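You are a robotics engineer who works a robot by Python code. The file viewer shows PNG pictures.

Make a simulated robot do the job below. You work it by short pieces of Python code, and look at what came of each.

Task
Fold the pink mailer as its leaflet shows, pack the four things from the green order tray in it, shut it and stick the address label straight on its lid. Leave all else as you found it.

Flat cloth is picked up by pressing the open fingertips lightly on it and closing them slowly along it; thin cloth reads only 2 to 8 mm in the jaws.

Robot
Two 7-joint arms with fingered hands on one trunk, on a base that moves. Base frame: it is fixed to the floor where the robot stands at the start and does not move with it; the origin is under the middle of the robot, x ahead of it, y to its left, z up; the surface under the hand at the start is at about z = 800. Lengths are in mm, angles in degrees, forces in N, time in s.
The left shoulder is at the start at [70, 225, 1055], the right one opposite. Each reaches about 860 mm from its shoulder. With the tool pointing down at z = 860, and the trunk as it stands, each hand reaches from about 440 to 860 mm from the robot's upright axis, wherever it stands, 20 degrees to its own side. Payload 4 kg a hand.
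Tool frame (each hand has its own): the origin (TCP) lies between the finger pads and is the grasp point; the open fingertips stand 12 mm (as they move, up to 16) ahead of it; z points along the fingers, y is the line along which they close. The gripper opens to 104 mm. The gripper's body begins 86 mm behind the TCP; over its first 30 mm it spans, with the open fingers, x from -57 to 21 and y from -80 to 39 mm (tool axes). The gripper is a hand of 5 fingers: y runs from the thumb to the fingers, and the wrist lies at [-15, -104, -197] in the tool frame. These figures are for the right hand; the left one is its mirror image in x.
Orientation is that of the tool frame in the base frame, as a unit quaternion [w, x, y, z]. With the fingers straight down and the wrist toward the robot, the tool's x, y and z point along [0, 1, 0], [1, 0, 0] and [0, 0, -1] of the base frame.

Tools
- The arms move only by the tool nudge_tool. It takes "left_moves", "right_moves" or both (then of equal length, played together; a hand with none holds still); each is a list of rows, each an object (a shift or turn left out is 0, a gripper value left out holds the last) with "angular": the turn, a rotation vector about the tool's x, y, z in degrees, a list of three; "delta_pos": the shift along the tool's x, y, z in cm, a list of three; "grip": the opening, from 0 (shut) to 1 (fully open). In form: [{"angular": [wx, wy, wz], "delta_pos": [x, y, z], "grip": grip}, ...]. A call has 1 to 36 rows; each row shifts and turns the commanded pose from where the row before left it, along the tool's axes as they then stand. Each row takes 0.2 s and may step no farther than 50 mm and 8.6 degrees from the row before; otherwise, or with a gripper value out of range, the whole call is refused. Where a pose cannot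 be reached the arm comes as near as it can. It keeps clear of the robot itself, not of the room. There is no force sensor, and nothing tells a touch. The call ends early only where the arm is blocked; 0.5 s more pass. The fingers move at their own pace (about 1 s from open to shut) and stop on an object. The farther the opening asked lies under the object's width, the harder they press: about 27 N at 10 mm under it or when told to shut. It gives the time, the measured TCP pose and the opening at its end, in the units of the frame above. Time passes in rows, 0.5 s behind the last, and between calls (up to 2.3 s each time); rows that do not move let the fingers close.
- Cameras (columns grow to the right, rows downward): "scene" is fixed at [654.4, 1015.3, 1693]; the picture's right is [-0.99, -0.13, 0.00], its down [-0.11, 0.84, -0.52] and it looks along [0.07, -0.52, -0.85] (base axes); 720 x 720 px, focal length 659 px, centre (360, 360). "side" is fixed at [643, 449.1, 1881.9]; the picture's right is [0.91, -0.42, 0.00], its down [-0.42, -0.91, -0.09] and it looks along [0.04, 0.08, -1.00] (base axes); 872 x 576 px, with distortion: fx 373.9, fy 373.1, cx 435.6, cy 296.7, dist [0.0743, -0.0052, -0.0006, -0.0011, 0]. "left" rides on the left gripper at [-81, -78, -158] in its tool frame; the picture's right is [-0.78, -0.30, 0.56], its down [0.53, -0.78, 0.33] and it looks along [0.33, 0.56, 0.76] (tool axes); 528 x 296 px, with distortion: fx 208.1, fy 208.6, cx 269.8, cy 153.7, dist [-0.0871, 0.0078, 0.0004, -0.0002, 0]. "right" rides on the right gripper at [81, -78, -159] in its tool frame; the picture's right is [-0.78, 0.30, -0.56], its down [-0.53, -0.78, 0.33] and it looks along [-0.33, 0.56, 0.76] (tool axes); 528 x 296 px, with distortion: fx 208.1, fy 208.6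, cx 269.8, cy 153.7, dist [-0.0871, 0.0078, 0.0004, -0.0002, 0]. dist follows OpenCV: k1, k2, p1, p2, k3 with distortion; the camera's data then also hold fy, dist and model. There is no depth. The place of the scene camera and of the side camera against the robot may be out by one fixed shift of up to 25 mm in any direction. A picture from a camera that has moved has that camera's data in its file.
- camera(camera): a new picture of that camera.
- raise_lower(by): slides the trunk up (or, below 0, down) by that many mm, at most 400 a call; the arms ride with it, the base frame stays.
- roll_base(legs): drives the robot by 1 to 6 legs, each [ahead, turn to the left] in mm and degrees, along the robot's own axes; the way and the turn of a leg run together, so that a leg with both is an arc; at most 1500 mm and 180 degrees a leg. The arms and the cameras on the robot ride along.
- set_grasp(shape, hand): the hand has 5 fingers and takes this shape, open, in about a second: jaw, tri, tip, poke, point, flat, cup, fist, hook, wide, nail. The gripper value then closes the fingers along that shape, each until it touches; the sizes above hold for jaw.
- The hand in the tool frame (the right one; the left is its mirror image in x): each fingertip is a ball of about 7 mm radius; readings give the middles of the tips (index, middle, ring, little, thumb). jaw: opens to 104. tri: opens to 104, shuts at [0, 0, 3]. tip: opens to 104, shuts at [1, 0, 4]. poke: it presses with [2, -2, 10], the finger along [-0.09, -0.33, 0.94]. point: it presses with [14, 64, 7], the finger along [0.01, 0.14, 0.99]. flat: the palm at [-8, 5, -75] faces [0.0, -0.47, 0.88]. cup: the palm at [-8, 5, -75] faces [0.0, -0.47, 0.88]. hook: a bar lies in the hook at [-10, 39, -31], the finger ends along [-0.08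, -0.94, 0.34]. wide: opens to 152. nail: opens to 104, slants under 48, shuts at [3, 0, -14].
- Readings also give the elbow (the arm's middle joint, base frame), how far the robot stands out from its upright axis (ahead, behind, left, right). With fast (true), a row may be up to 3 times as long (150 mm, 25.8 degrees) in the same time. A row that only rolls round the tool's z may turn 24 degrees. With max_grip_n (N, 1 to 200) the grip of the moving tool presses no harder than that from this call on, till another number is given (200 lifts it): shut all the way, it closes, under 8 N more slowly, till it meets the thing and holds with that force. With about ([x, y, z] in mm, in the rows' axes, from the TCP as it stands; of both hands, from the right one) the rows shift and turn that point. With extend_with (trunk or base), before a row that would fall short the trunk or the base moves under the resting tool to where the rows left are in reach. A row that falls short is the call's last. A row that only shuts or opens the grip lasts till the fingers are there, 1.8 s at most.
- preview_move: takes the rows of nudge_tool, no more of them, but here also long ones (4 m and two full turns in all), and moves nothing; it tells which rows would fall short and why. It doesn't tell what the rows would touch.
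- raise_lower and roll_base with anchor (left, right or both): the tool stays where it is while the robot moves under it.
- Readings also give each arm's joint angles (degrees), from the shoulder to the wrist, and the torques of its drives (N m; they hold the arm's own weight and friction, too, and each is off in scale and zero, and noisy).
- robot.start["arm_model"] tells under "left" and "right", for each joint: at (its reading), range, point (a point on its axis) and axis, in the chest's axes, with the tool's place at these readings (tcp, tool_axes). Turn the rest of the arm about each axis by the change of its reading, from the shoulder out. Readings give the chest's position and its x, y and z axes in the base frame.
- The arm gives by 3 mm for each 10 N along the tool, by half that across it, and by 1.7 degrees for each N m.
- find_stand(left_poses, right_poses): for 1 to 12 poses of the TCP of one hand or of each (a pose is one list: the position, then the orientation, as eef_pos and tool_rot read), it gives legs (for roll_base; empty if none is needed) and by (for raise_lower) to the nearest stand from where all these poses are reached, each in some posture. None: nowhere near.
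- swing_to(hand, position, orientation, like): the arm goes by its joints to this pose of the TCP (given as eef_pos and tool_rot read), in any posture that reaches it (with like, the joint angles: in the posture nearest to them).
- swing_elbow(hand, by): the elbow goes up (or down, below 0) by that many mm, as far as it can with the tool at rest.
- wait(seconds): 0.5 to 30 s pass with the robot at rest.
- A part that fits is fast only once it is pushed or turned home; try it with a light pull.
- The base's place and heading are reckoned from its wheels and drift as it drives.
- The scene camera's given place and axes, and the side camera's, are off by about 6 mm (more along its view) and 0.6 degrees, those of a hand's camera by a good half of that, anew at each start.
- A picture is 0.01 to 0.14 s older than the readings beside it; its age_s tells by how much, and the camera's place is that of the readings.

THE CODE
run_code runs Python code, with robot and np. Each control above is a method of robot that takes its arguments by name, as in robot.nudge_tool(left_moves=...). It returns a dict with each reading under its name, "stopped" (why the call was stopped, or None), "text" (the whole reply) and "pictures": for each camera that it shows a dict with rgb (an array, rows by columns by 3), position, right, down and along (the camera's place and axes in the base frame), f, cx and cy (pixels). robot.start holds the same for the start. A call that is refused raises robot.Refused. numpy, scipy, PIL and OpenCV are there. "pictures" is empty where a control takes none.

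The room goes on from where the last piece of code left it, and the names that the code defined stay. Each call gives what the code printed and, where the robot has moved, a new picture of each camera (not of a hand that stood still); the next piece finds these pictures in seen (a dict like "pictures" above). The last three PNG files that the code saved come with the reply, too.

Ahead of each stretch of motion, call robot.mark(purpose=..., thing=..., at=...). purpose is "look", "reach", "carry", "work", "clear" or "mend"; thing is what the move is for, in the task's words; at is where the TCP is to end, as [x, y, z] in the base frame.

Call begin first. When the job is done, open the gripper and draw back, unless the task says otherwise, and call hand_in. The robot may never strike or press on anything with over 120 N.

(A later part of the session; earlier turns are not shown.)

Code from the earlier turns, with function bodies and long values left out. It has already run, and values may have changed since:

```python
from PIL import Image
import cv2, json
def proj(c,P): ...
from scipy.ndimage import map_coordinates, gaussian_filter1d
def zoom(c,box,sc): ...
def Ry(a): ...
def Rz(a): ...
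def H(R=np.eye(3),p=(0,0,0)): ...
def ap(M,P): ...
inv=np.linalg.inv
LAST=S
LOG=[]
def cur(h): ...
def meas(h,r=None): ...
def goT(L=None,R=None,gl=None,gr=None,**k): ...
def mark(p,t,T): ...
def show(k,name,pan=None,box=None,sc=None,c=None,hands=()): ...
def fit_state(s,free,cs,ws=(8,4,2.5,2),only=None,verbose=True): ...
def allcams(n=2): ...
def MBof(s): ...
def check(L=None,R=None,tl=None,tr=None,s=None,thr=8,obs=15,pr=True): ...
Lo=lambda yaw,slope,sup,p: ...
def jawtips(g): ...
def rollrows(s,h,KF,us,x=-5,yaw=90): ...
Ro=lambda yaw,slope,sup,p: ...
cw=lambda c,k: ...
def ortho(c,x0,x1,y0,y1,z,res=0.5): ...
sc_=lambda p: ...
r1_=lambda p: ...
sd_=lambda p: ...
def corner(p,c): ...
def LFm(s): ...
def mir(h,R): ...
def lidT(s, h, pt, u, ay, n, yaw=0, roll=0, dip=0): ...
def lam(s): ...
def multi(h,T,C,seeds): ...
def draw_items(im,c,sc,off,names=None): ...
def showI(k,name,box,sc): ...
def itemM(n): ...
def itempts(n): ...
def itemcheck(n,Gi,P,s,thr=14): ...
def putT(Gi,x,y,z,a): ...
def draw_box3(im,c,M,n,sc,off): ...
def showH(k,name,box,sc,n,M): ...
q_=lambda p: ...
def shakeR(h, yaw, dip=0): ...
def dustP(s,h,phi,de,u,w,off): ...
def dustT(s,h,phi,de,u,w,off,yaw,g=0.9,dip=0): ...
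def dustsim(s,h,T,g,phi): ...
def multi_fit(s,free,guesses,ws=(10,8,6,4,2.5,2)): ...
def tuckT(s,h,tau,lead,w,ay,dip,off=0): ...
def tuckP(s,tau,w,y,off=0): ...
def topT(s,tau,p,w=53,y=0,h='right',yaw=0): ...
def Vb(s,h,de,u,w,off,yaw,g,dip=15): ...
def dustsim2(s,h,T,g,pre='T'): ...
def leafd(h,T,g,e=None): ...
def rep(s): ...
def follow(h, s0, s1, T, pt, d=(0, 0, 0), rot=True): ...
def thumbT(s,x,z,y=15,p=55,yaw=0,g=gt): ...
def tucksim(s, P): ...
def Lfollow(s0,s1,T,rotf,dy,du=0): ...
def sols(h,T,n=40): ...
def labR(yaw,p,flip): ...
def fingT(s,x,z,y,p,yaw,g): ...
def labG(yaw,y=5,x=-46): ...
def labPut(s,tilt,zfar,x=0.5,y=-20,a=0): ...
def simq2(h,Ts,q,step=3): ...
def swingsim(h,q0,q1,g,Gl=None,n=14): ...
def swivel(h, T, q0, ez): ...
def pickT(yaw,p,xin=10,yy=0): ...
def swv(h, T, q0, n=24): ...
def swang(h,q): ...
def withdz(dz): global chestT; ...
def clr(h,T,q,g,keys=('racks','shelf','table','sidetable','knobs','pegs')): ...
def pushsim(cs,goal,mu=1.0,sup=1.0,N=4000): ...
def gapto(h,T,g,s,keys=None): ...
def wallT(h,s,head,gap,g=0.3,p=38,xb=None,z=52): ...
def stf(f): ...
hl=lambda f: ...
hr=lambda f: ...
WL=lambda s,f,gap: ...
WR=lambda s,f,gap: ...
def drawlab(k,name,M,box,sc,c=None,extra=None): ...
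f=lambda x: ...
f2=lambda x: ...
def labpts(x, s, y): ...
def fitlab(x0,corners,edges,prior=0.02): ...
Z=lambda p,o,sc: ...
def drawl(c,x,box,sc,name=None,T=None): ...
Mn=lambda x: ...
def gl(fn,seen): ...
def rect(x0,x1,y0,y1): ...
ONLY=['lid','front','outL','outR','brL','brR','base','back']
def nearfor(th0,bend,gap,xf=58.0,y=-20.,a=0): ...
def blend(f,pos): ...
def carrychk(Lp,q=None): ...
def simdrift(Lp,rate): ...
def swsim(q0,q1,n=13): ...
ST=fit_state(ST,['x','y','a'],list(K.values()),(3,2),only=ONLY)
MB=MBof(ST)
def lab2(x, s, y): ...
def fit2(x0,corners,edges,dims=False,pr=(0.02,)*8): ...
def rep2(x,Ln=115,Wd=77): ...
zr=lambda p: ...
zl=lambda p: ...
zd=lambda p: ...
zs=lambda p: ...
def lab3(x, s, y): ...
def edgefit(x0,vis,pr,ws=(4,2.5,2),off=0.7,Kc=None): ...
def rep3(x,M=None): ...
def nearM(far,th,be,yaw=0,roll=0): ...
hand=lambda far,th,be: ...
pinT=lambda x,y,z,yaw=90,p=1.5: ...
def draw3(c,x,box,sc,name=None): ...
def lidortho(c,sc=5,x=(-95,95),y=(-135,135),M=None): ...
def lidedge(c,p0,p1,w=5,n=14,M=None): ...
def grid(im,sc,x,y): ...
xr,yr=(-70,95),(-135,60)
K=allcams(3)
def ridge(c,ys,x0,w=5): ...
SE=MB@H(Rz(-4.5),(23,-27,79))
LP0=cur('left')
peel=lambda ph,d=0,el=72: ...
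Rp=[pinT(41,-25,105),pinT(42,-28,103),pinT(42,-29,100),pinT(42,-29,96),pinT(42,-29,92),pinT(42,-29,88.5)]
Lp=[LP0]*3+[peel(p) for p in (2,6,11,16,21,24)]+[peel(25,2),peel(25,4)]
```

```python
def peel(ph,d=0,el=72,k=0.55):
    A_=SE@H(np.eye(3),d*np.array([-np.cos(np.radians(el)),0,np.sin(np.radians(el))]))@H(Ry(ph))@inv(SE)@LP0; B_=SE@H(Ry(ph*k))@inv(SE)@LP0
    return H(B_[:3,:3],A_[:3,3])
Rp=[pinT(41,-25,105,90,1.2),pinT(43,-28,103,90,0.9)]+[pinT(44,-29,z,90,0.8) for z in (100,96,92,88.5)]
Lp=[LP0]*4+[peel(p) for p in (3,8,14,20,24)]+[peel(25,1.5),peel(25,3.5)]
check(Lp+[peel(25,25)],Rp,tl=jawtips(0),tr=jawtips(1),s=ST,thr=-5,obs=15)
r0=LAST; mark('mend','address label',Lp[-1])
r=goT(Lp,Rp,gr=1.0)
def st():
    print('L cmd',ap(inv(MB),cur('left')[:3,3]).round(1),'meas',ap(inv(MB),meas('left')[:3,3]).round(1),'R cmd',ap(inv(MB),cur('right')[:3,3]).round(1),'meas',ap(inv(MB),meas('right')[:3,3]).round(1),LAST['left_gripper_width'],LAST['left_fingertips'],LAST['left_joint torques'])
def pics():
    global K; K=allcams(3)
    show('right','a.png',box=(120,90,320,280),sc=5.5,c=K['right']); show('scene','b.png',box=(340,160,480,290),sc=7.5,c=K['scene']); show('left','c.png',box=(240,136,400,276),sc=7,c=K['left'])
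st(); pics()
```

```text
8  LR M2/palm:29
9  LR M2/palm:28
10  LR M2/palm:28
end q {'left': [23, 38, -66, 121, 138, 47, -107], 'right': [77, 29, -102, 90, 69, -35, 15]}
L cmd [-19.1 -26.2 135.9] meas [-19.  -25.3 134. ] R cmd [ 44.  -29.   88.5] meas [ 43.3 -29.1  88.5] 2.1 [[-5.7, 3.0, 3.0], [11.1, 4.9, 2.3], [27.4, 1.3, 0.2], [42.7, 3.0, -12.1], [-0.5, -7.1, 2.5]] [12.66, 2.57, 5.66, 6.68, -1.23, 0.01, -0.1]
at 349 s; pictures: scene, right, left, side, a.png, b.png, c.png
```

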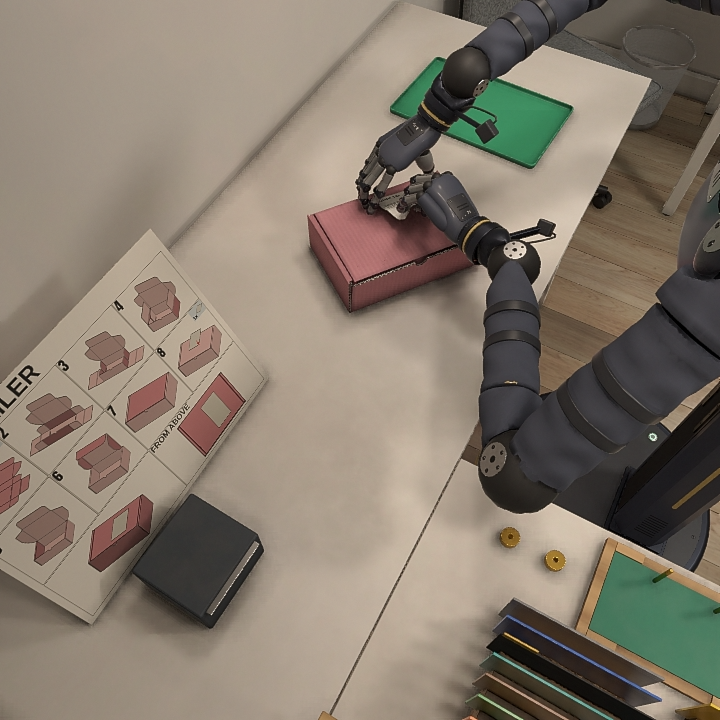

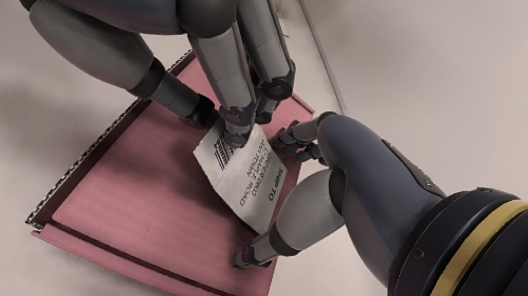

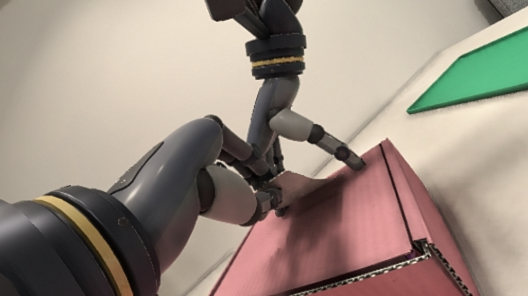

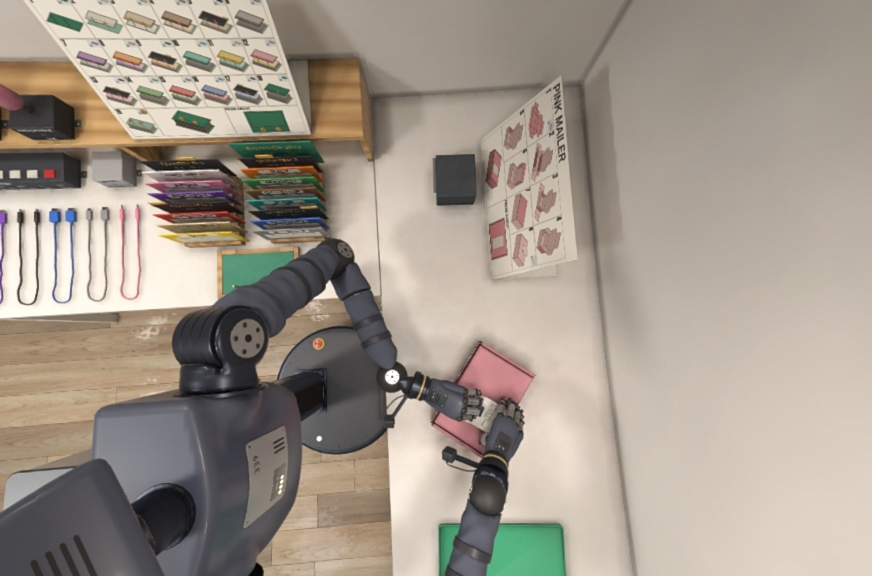

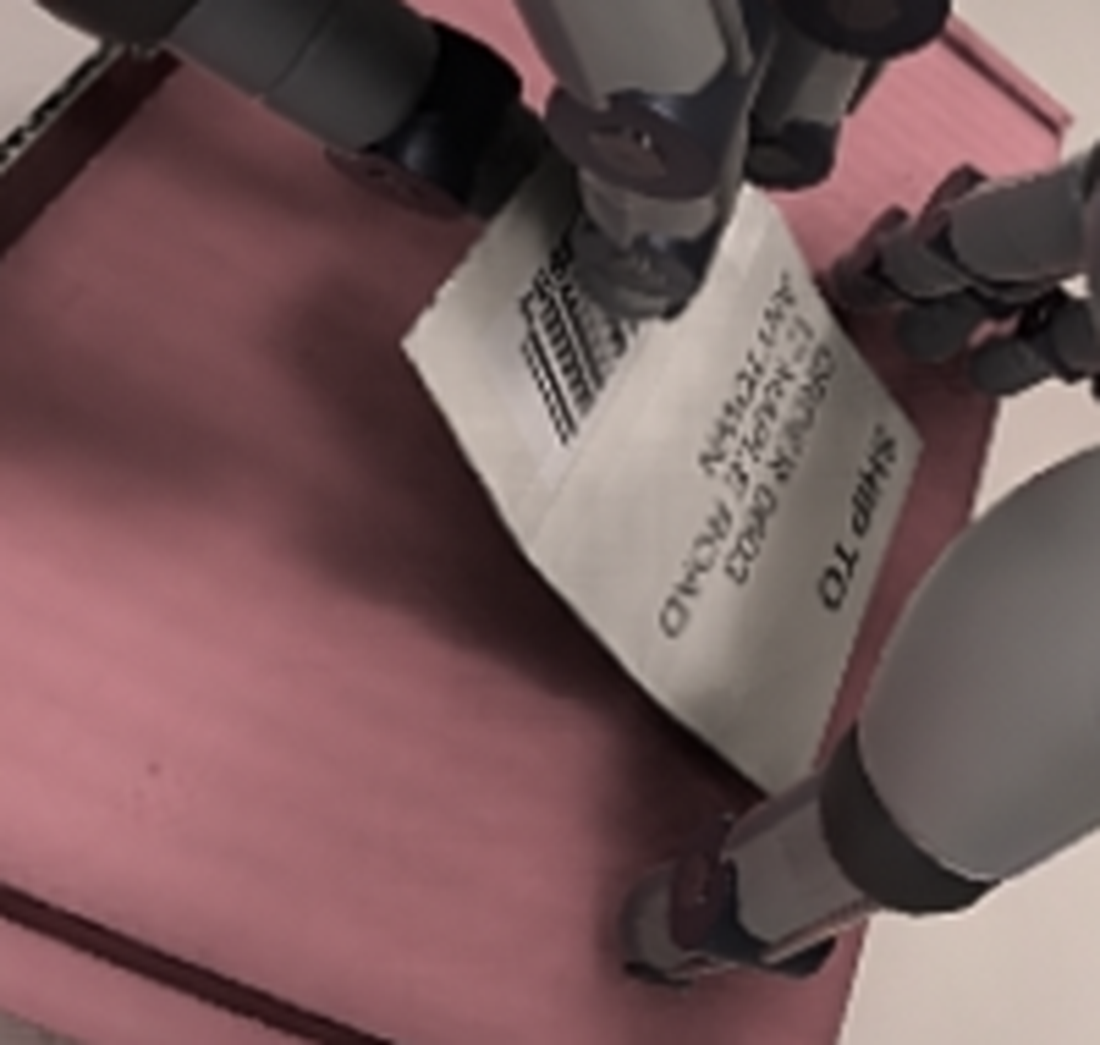

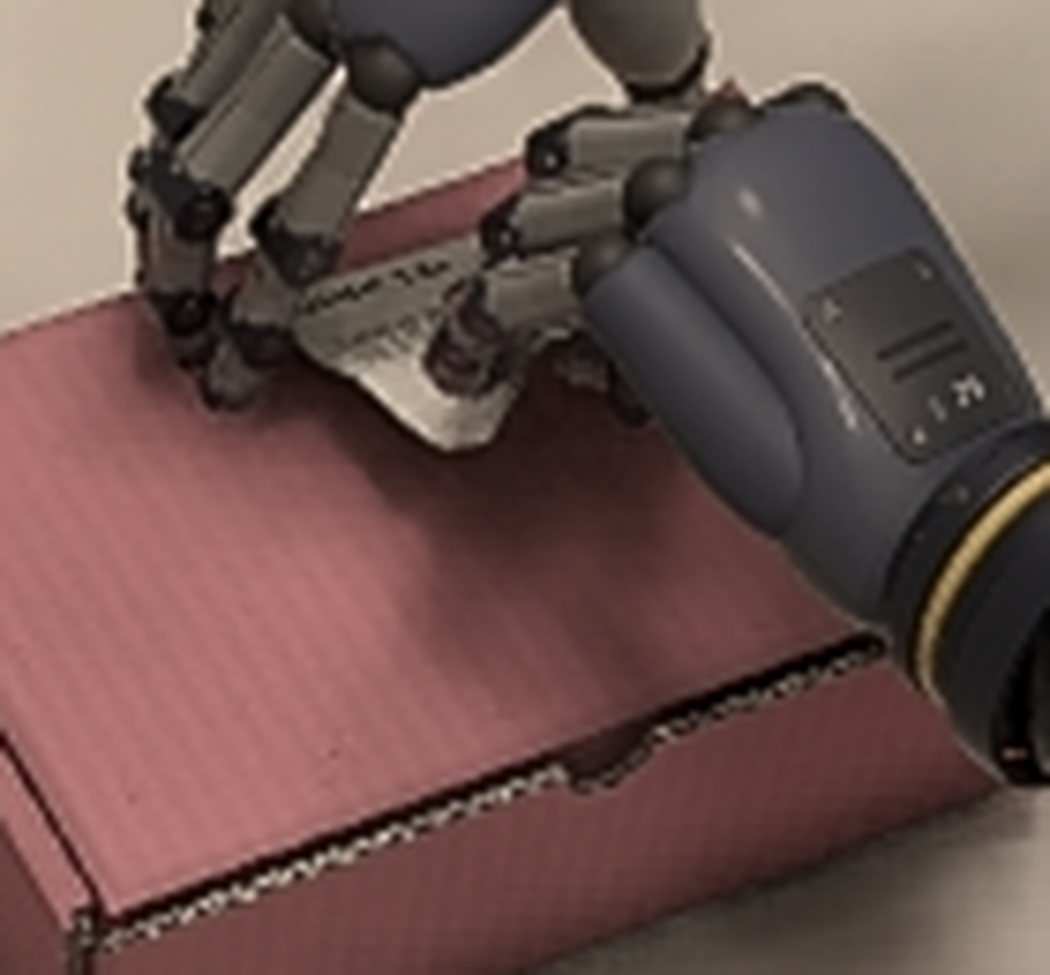

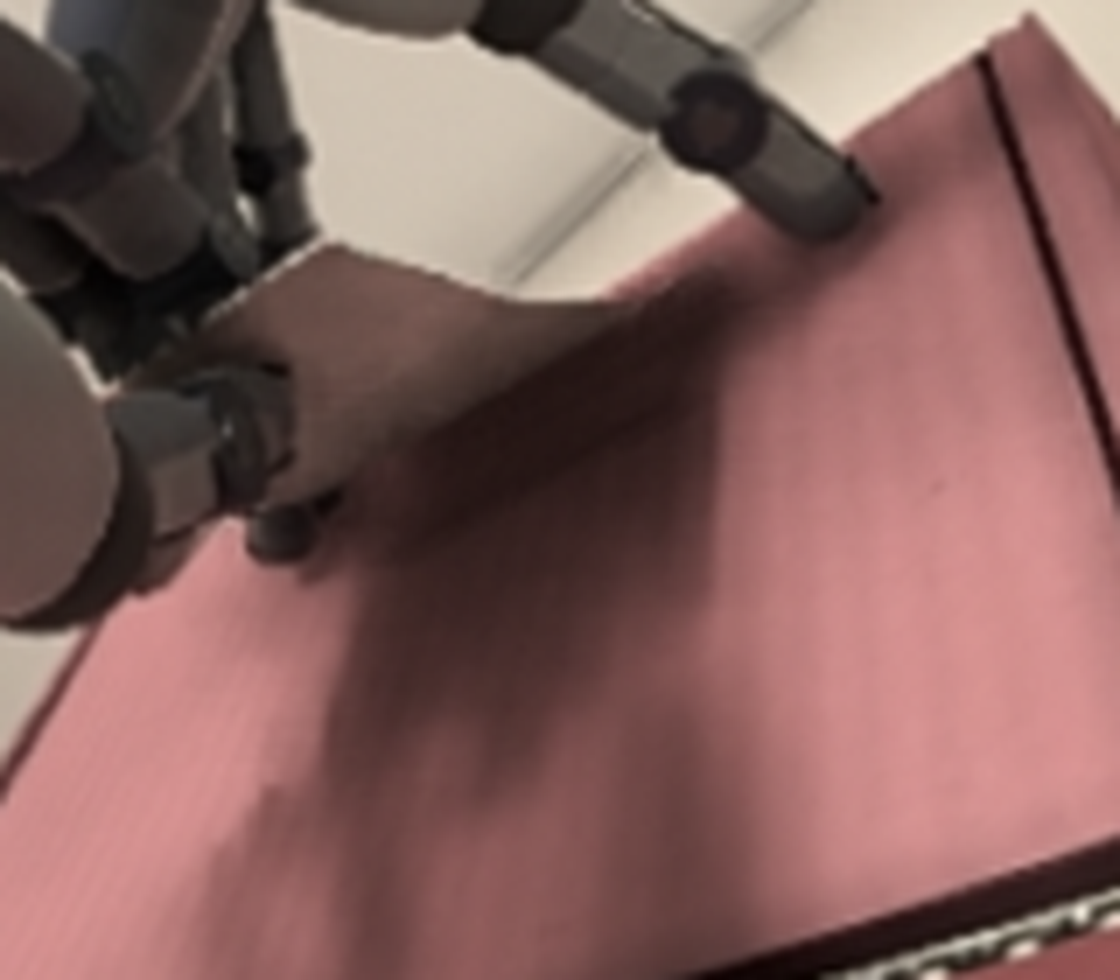

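```python
ST2=fit_state(ST,['x','y','a','lid'],[K['scene'],K['side'],K['right']],(3,2),only=ONLY); print(lam(ST2))
Image.fromarray(grid(lidortho(K['right'],6,xr,yr),6,xr,yr)).save('a.png'); Image.fromarray(grid(lidortho(K['scene'],6,xr,yr),6,xr,yr)).save('b.png'); Image.fromarray(grid(lidortho(K['side'],6,xr,yr),6,xr,yr)).save('c.png')
print(r['text'][:200], LOG[-2][0].get('time'), LOG[-1][0].get('time'))
```

```text
{'x': (263.9, 0.1), 'y': (2.5, 0.1), 'a': (-35.7, 0.1), 'lid': (90.6, 0.2)} n [274, 172, 93] med 0.33
-1.073857721642355
time: 343.7
left_eef_pos: [644.9, 256.2, 934.7]
left_tool_rot: [0.356, 0.854, 0.324, 0.196]
left_gripper_width: 2.1
left_shape: jaw
left_fingertips: [[-5.7, 3.0, 3.0], [11.1, 4.9, 2.3], [27.4, 1.3, 0. 341.1 343.7
at 349 s; pictures: a.png, b.png, c.png
```

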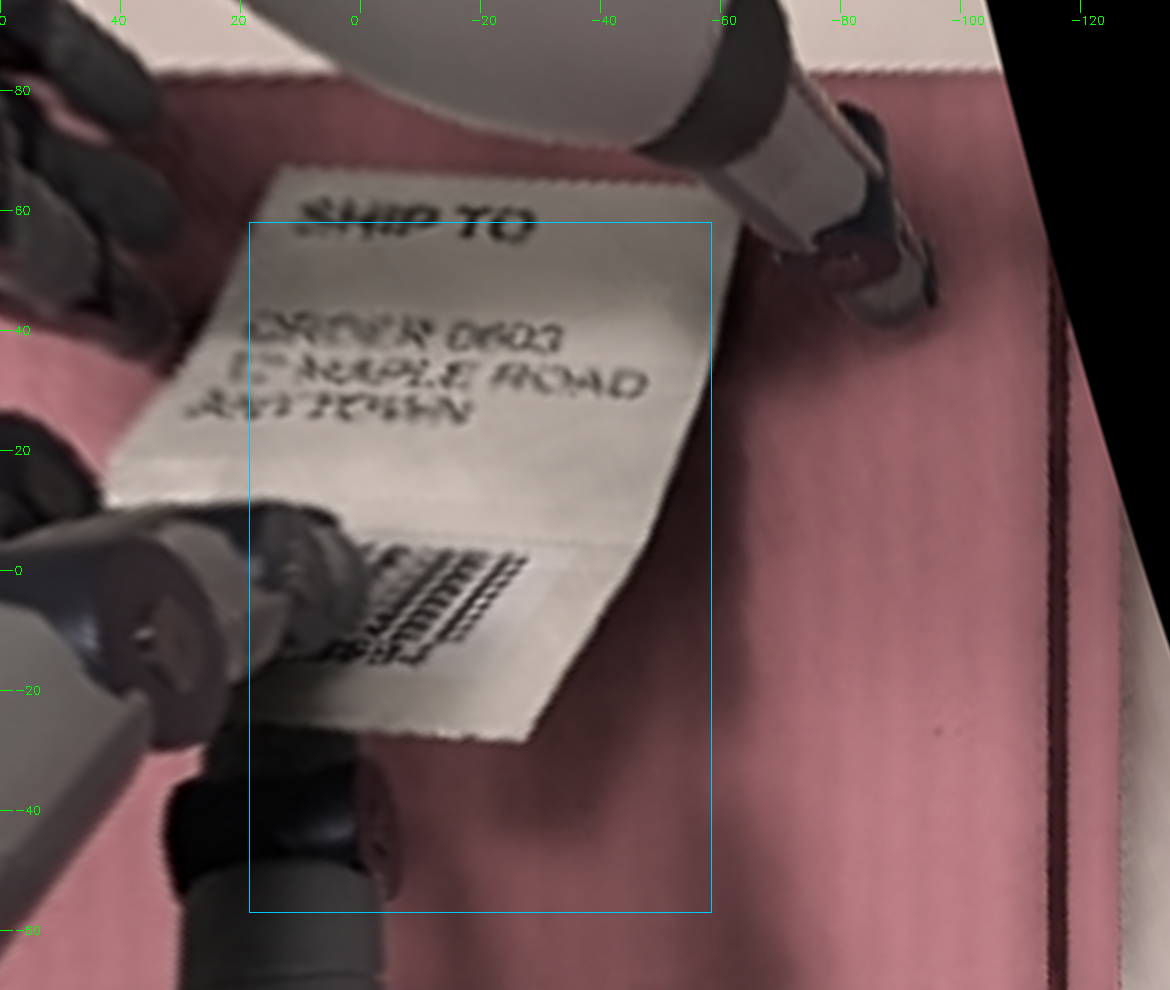

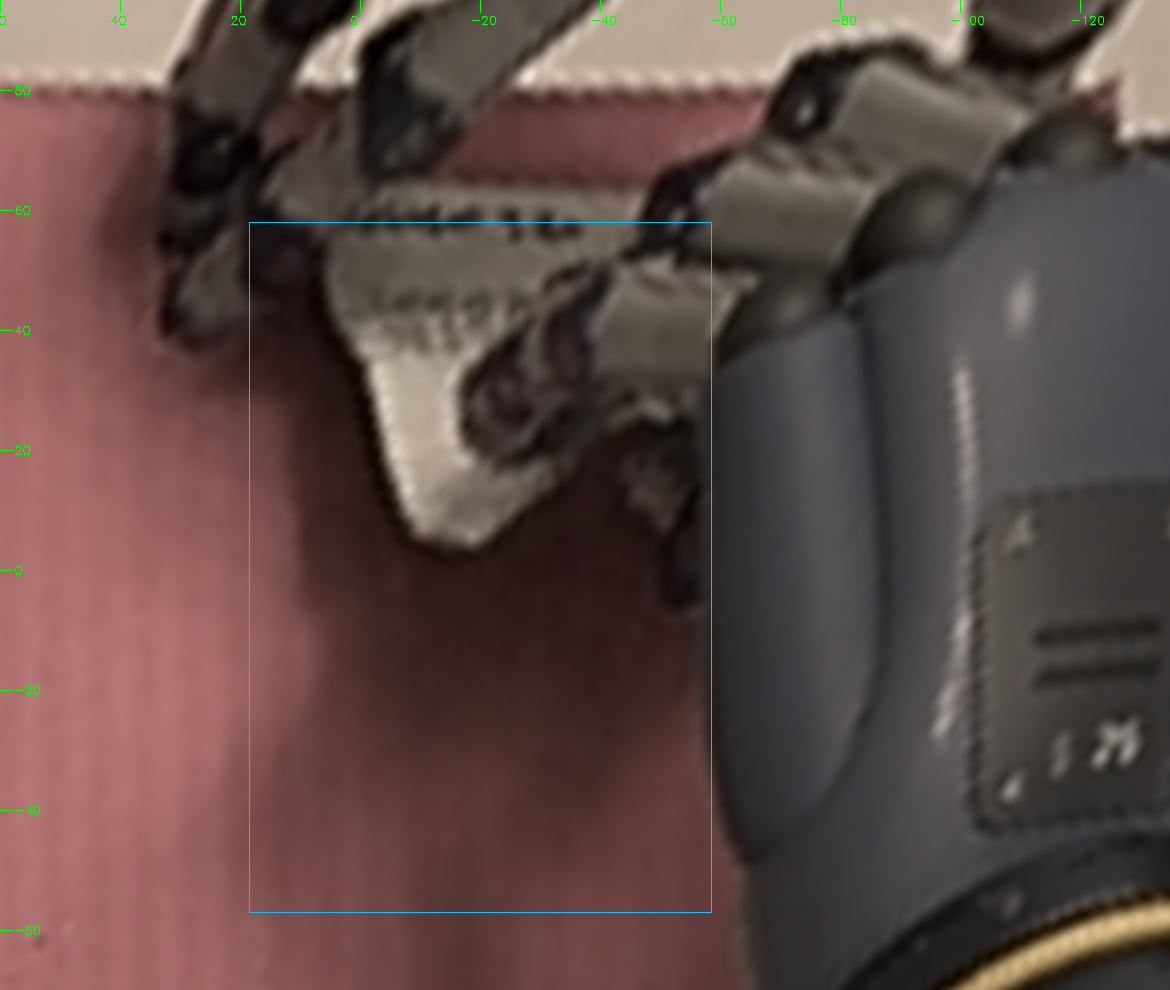

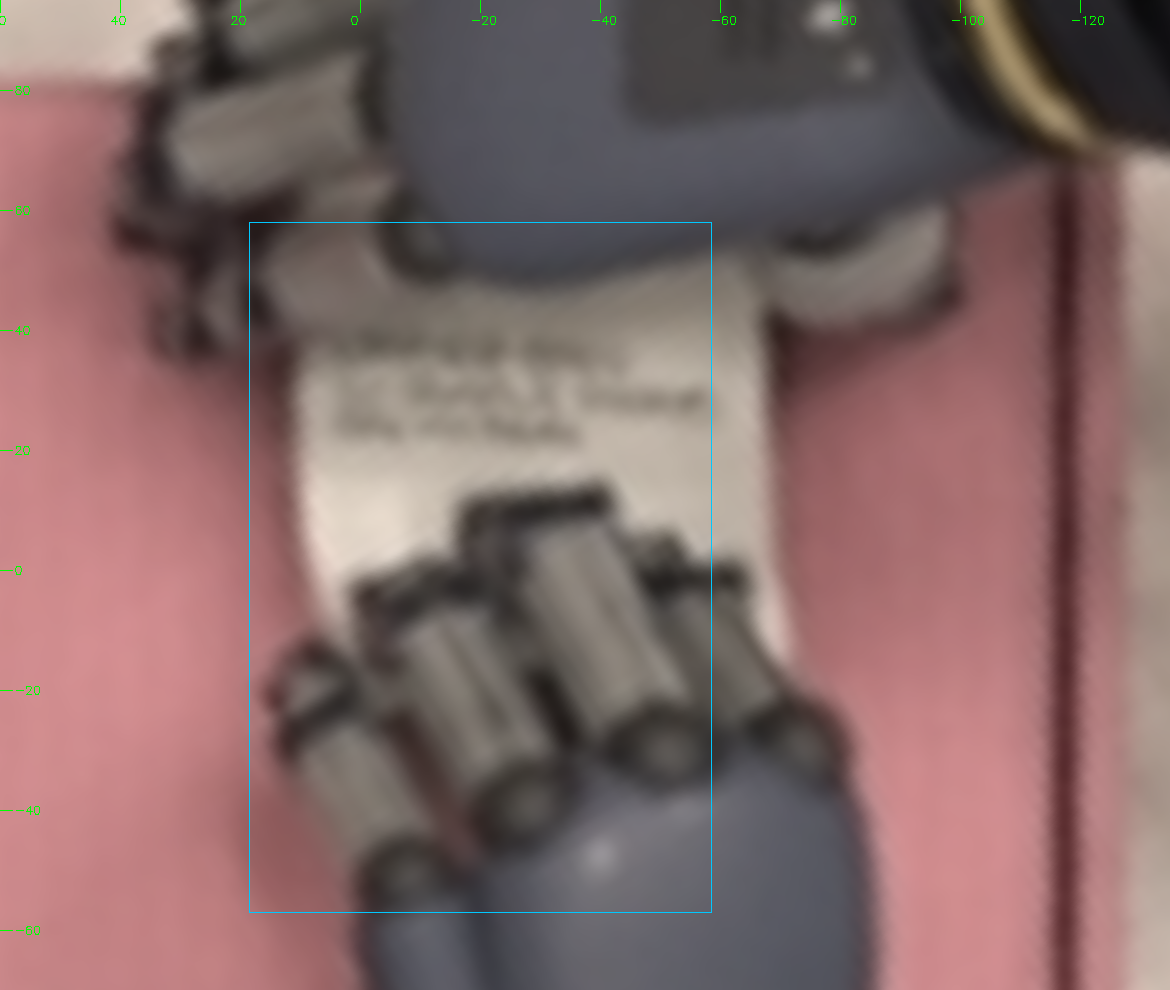

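```python
ST=ST2; MB=MBof(ST); Lc=inv(MB)@cur('left'); print(Lc[:3,3].round(1))
lp=lambda x,y,z,dyaw:MB@H(Rz(dyaw)@Lc[:3,:3],(x,y,z))
y0=Lc[1,3]
Lp=[lp(-22,y0+0.3,136,0.8),lp(-27,y0+0.9,132,2.0),lp(-31,y0+1.4,125.5,2.7),lp(-34,y0+1.5,117,2.7),lp(-35.7,y0+1.5,109.5,2.7),lp(-36.3,y0+1.5,105.5,2.7),lp(-36.4,y0+1.5,104.5,2.7)]
print(gapto('left',Lp[-1],0,ST))
Rp=[pinT(44,-29,94,90,0.8),pinT(46,-28,104,90,1),pinT(49,-26,113,90,1.3),pinT(50,-24,118,90,1.5)]; gr_=[1,1,0.35,0.35]
check(Lp,Rp,tl=jawtips(0),tr=jawtips(0.35),s=ST,thr=5,obs=15)
mark('mend','address label',Lp[-1]); r=goT(Lp,Rp,gr=gr_); st(); K=allcams(3)
Image.fromarray(grid(lidortho(K['right'],6,xr,yr),6,xr,yr)).save('a.png'); Image.fromarray(grid(lidortho(K['scene'],6,xr,yr),6,xr,yr)).save('b.png'); show('left','c.png',box=(240,136,400,276),sc=7,c=K['left']);
```

```text
[-17.8 -26.7 135.9]
(np.float64(12.511716360683856), 'lid', 'T3', [-40.0, -25.0, 97.0])
0  r:lid/M3:5
end q {'left': [17, 36, -66, 115, 125, 46, -98], 'right': [80, 29, -100, 92, 71, -37, 15]}
L cmd [-36.4 -25.2 104.5] meas [-35.9 -25.5 105.1] R cmd [ 50. -24. 118.] meas [ 50.8 -24.7 118.1] 0.0 [[-6.6, 2.9, 4.6], [11.1, 4.9, 2.3], [27.7, 1.3, -0.4], [42.7, 3.0, -12.1], [-0.4, -5.9, 1.6]] [10.16, 3.15, 4.11, 6.09, -0.74, 0.06, -0.17]
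at 351 s; pictures: scene, right, left, side, a.png, b.png, c.png
```

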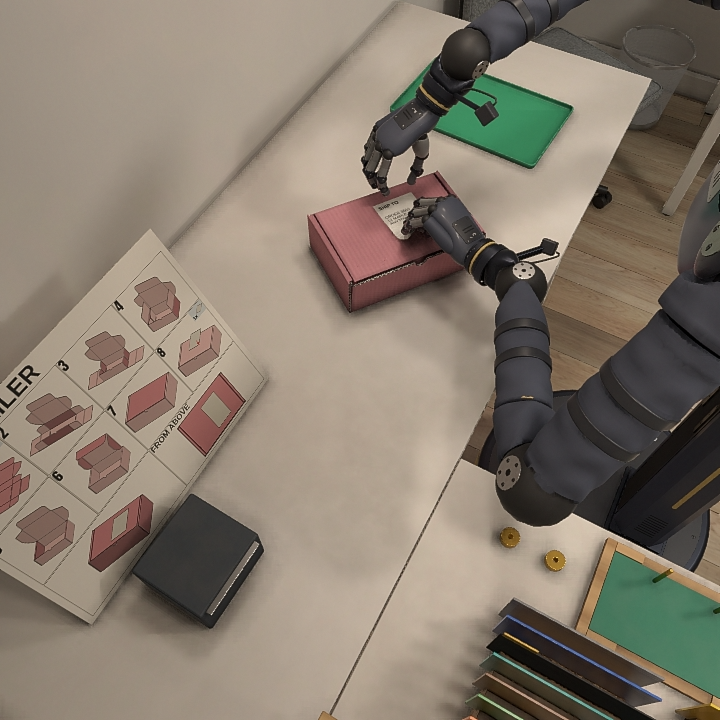

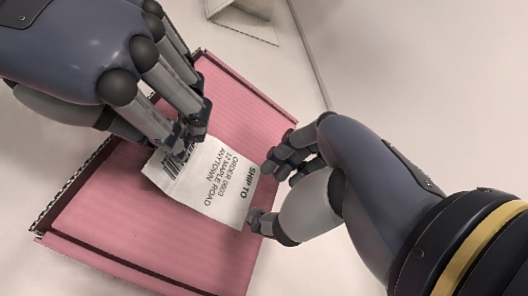

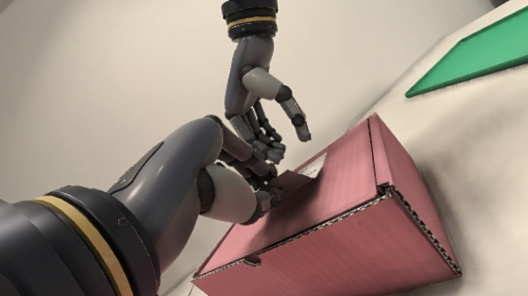

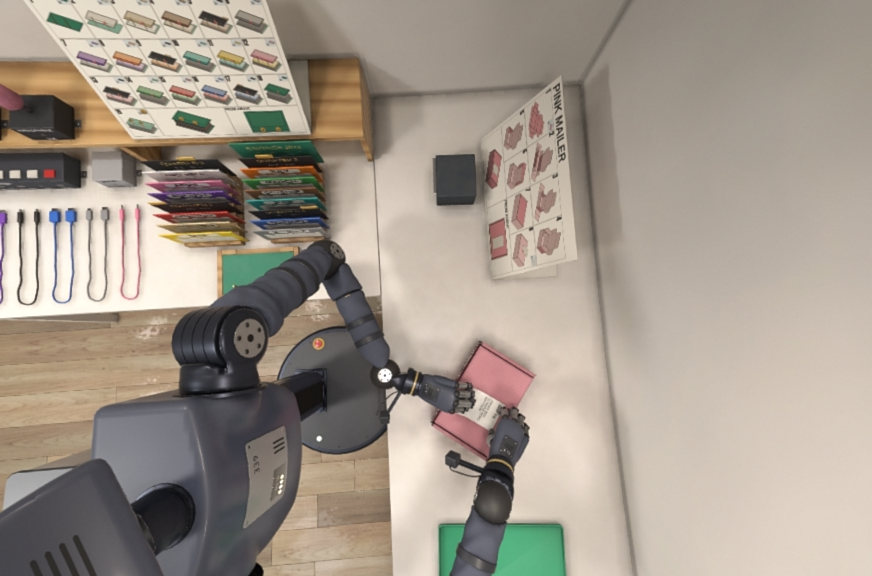

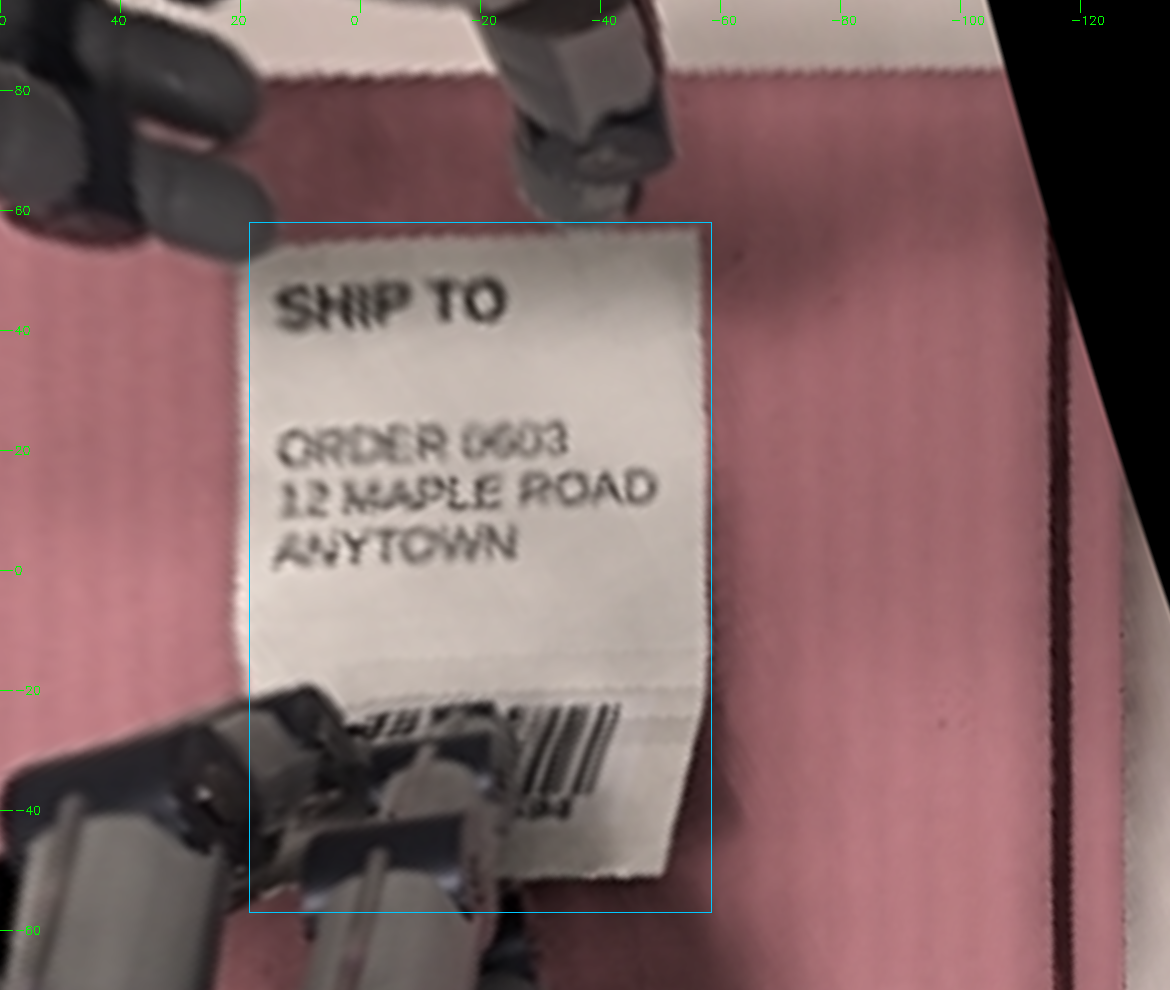

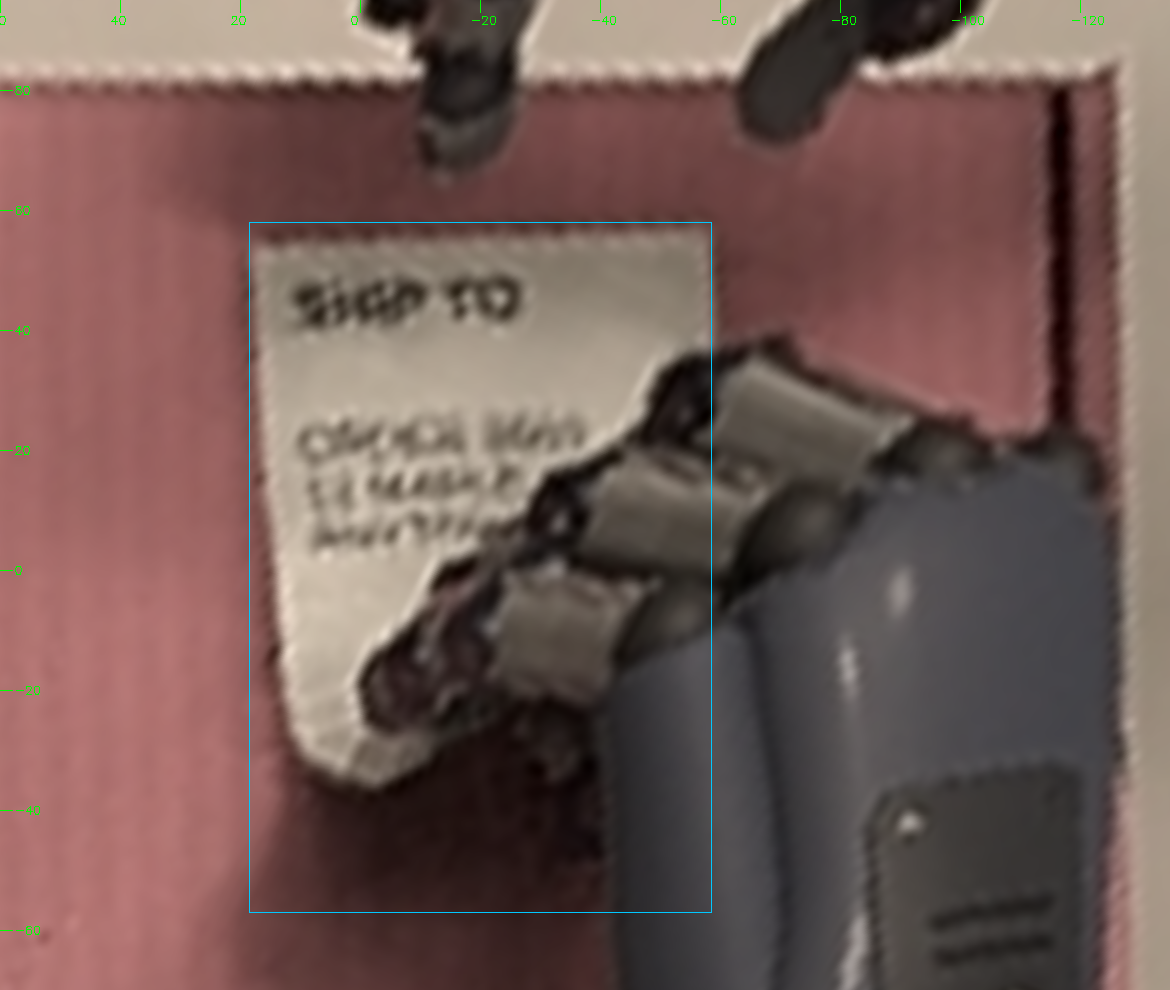

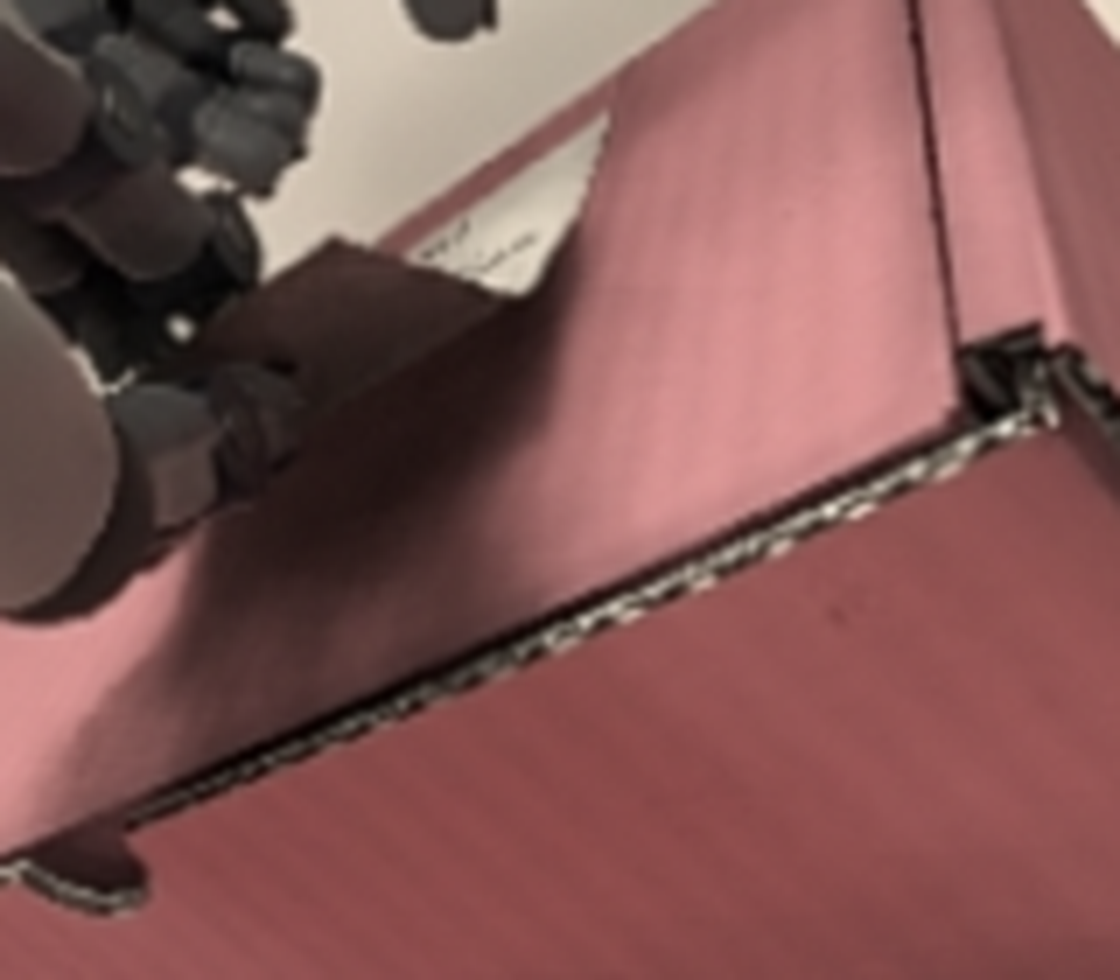

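```python
for k in ('right','scene'): print(k,'far',lidedge(K[k],(55.5,-54),(55.5,10),4),'hinge',lidedge(K[k],(82.5,-100),(82.5,-55),3) if k=='right' else lidedge(K[k],(82,0),(82,110),3))
Lc2=inv(MB)@cur('left')
Lp=[MB@H(Rz(-0.5*f)@Lc2[:3,:3],Lc2[:3,3]+np.array([1.3,0.6,-0.8])*f) for f in (0.5,1)]
Rp=[pinT(47,-22,113),pinT(43,-20,105),pinT(42,-20,99),pinT(42,-20,95),pinT(42,-20,92.5),pinT(42,-20,90.5),pinT(42,-20,88.5),pinT(42,-20,87.5)]
mark('work','address label',Rp[-1]); r=goT(Lp,Rp); st(); K=allcams(3)
Image.fromarray(grid(lidortho(K['right'],6,xr,yr),6,xr,yr)).save('a.png'); Image.fromarray(grid(lidortho(K['scene'],6,xr,yr),6,xr,yr)).save('b.png'); show('left','c.png',box=(240,136,400,276),sc=7,c=K['left']);
```

```text
right far ([55.8, -22.0], 2.15, 0.18) hinge ([83.4, -77.5], 0.54, 0.09)
scene far ([55.7, -22.0], 1.94, 0.1) hinge ([81.6, 55.0], 0.16, 0.15)
L cmd [-35.1 -24.6 103.7] meas [-34.3 -22.5 103.6] R cmd [ 42.  -20.   87.5] meas [ 41.4 -19.4  92.4] 0.0 [[-5.8, 3.7, 3.6], [10.5, 4.5, 2.1], [27.4, -2.4, -1.5], [43.7, 2.2, -12.0], [0.2, -6.5, 2.7]] [10.39, 2.39, 4.44, 6.45, -1.03, 0.03, -0.07]
at 353 s; pictures: scene, right, side, a.png, b.png, c.png
```

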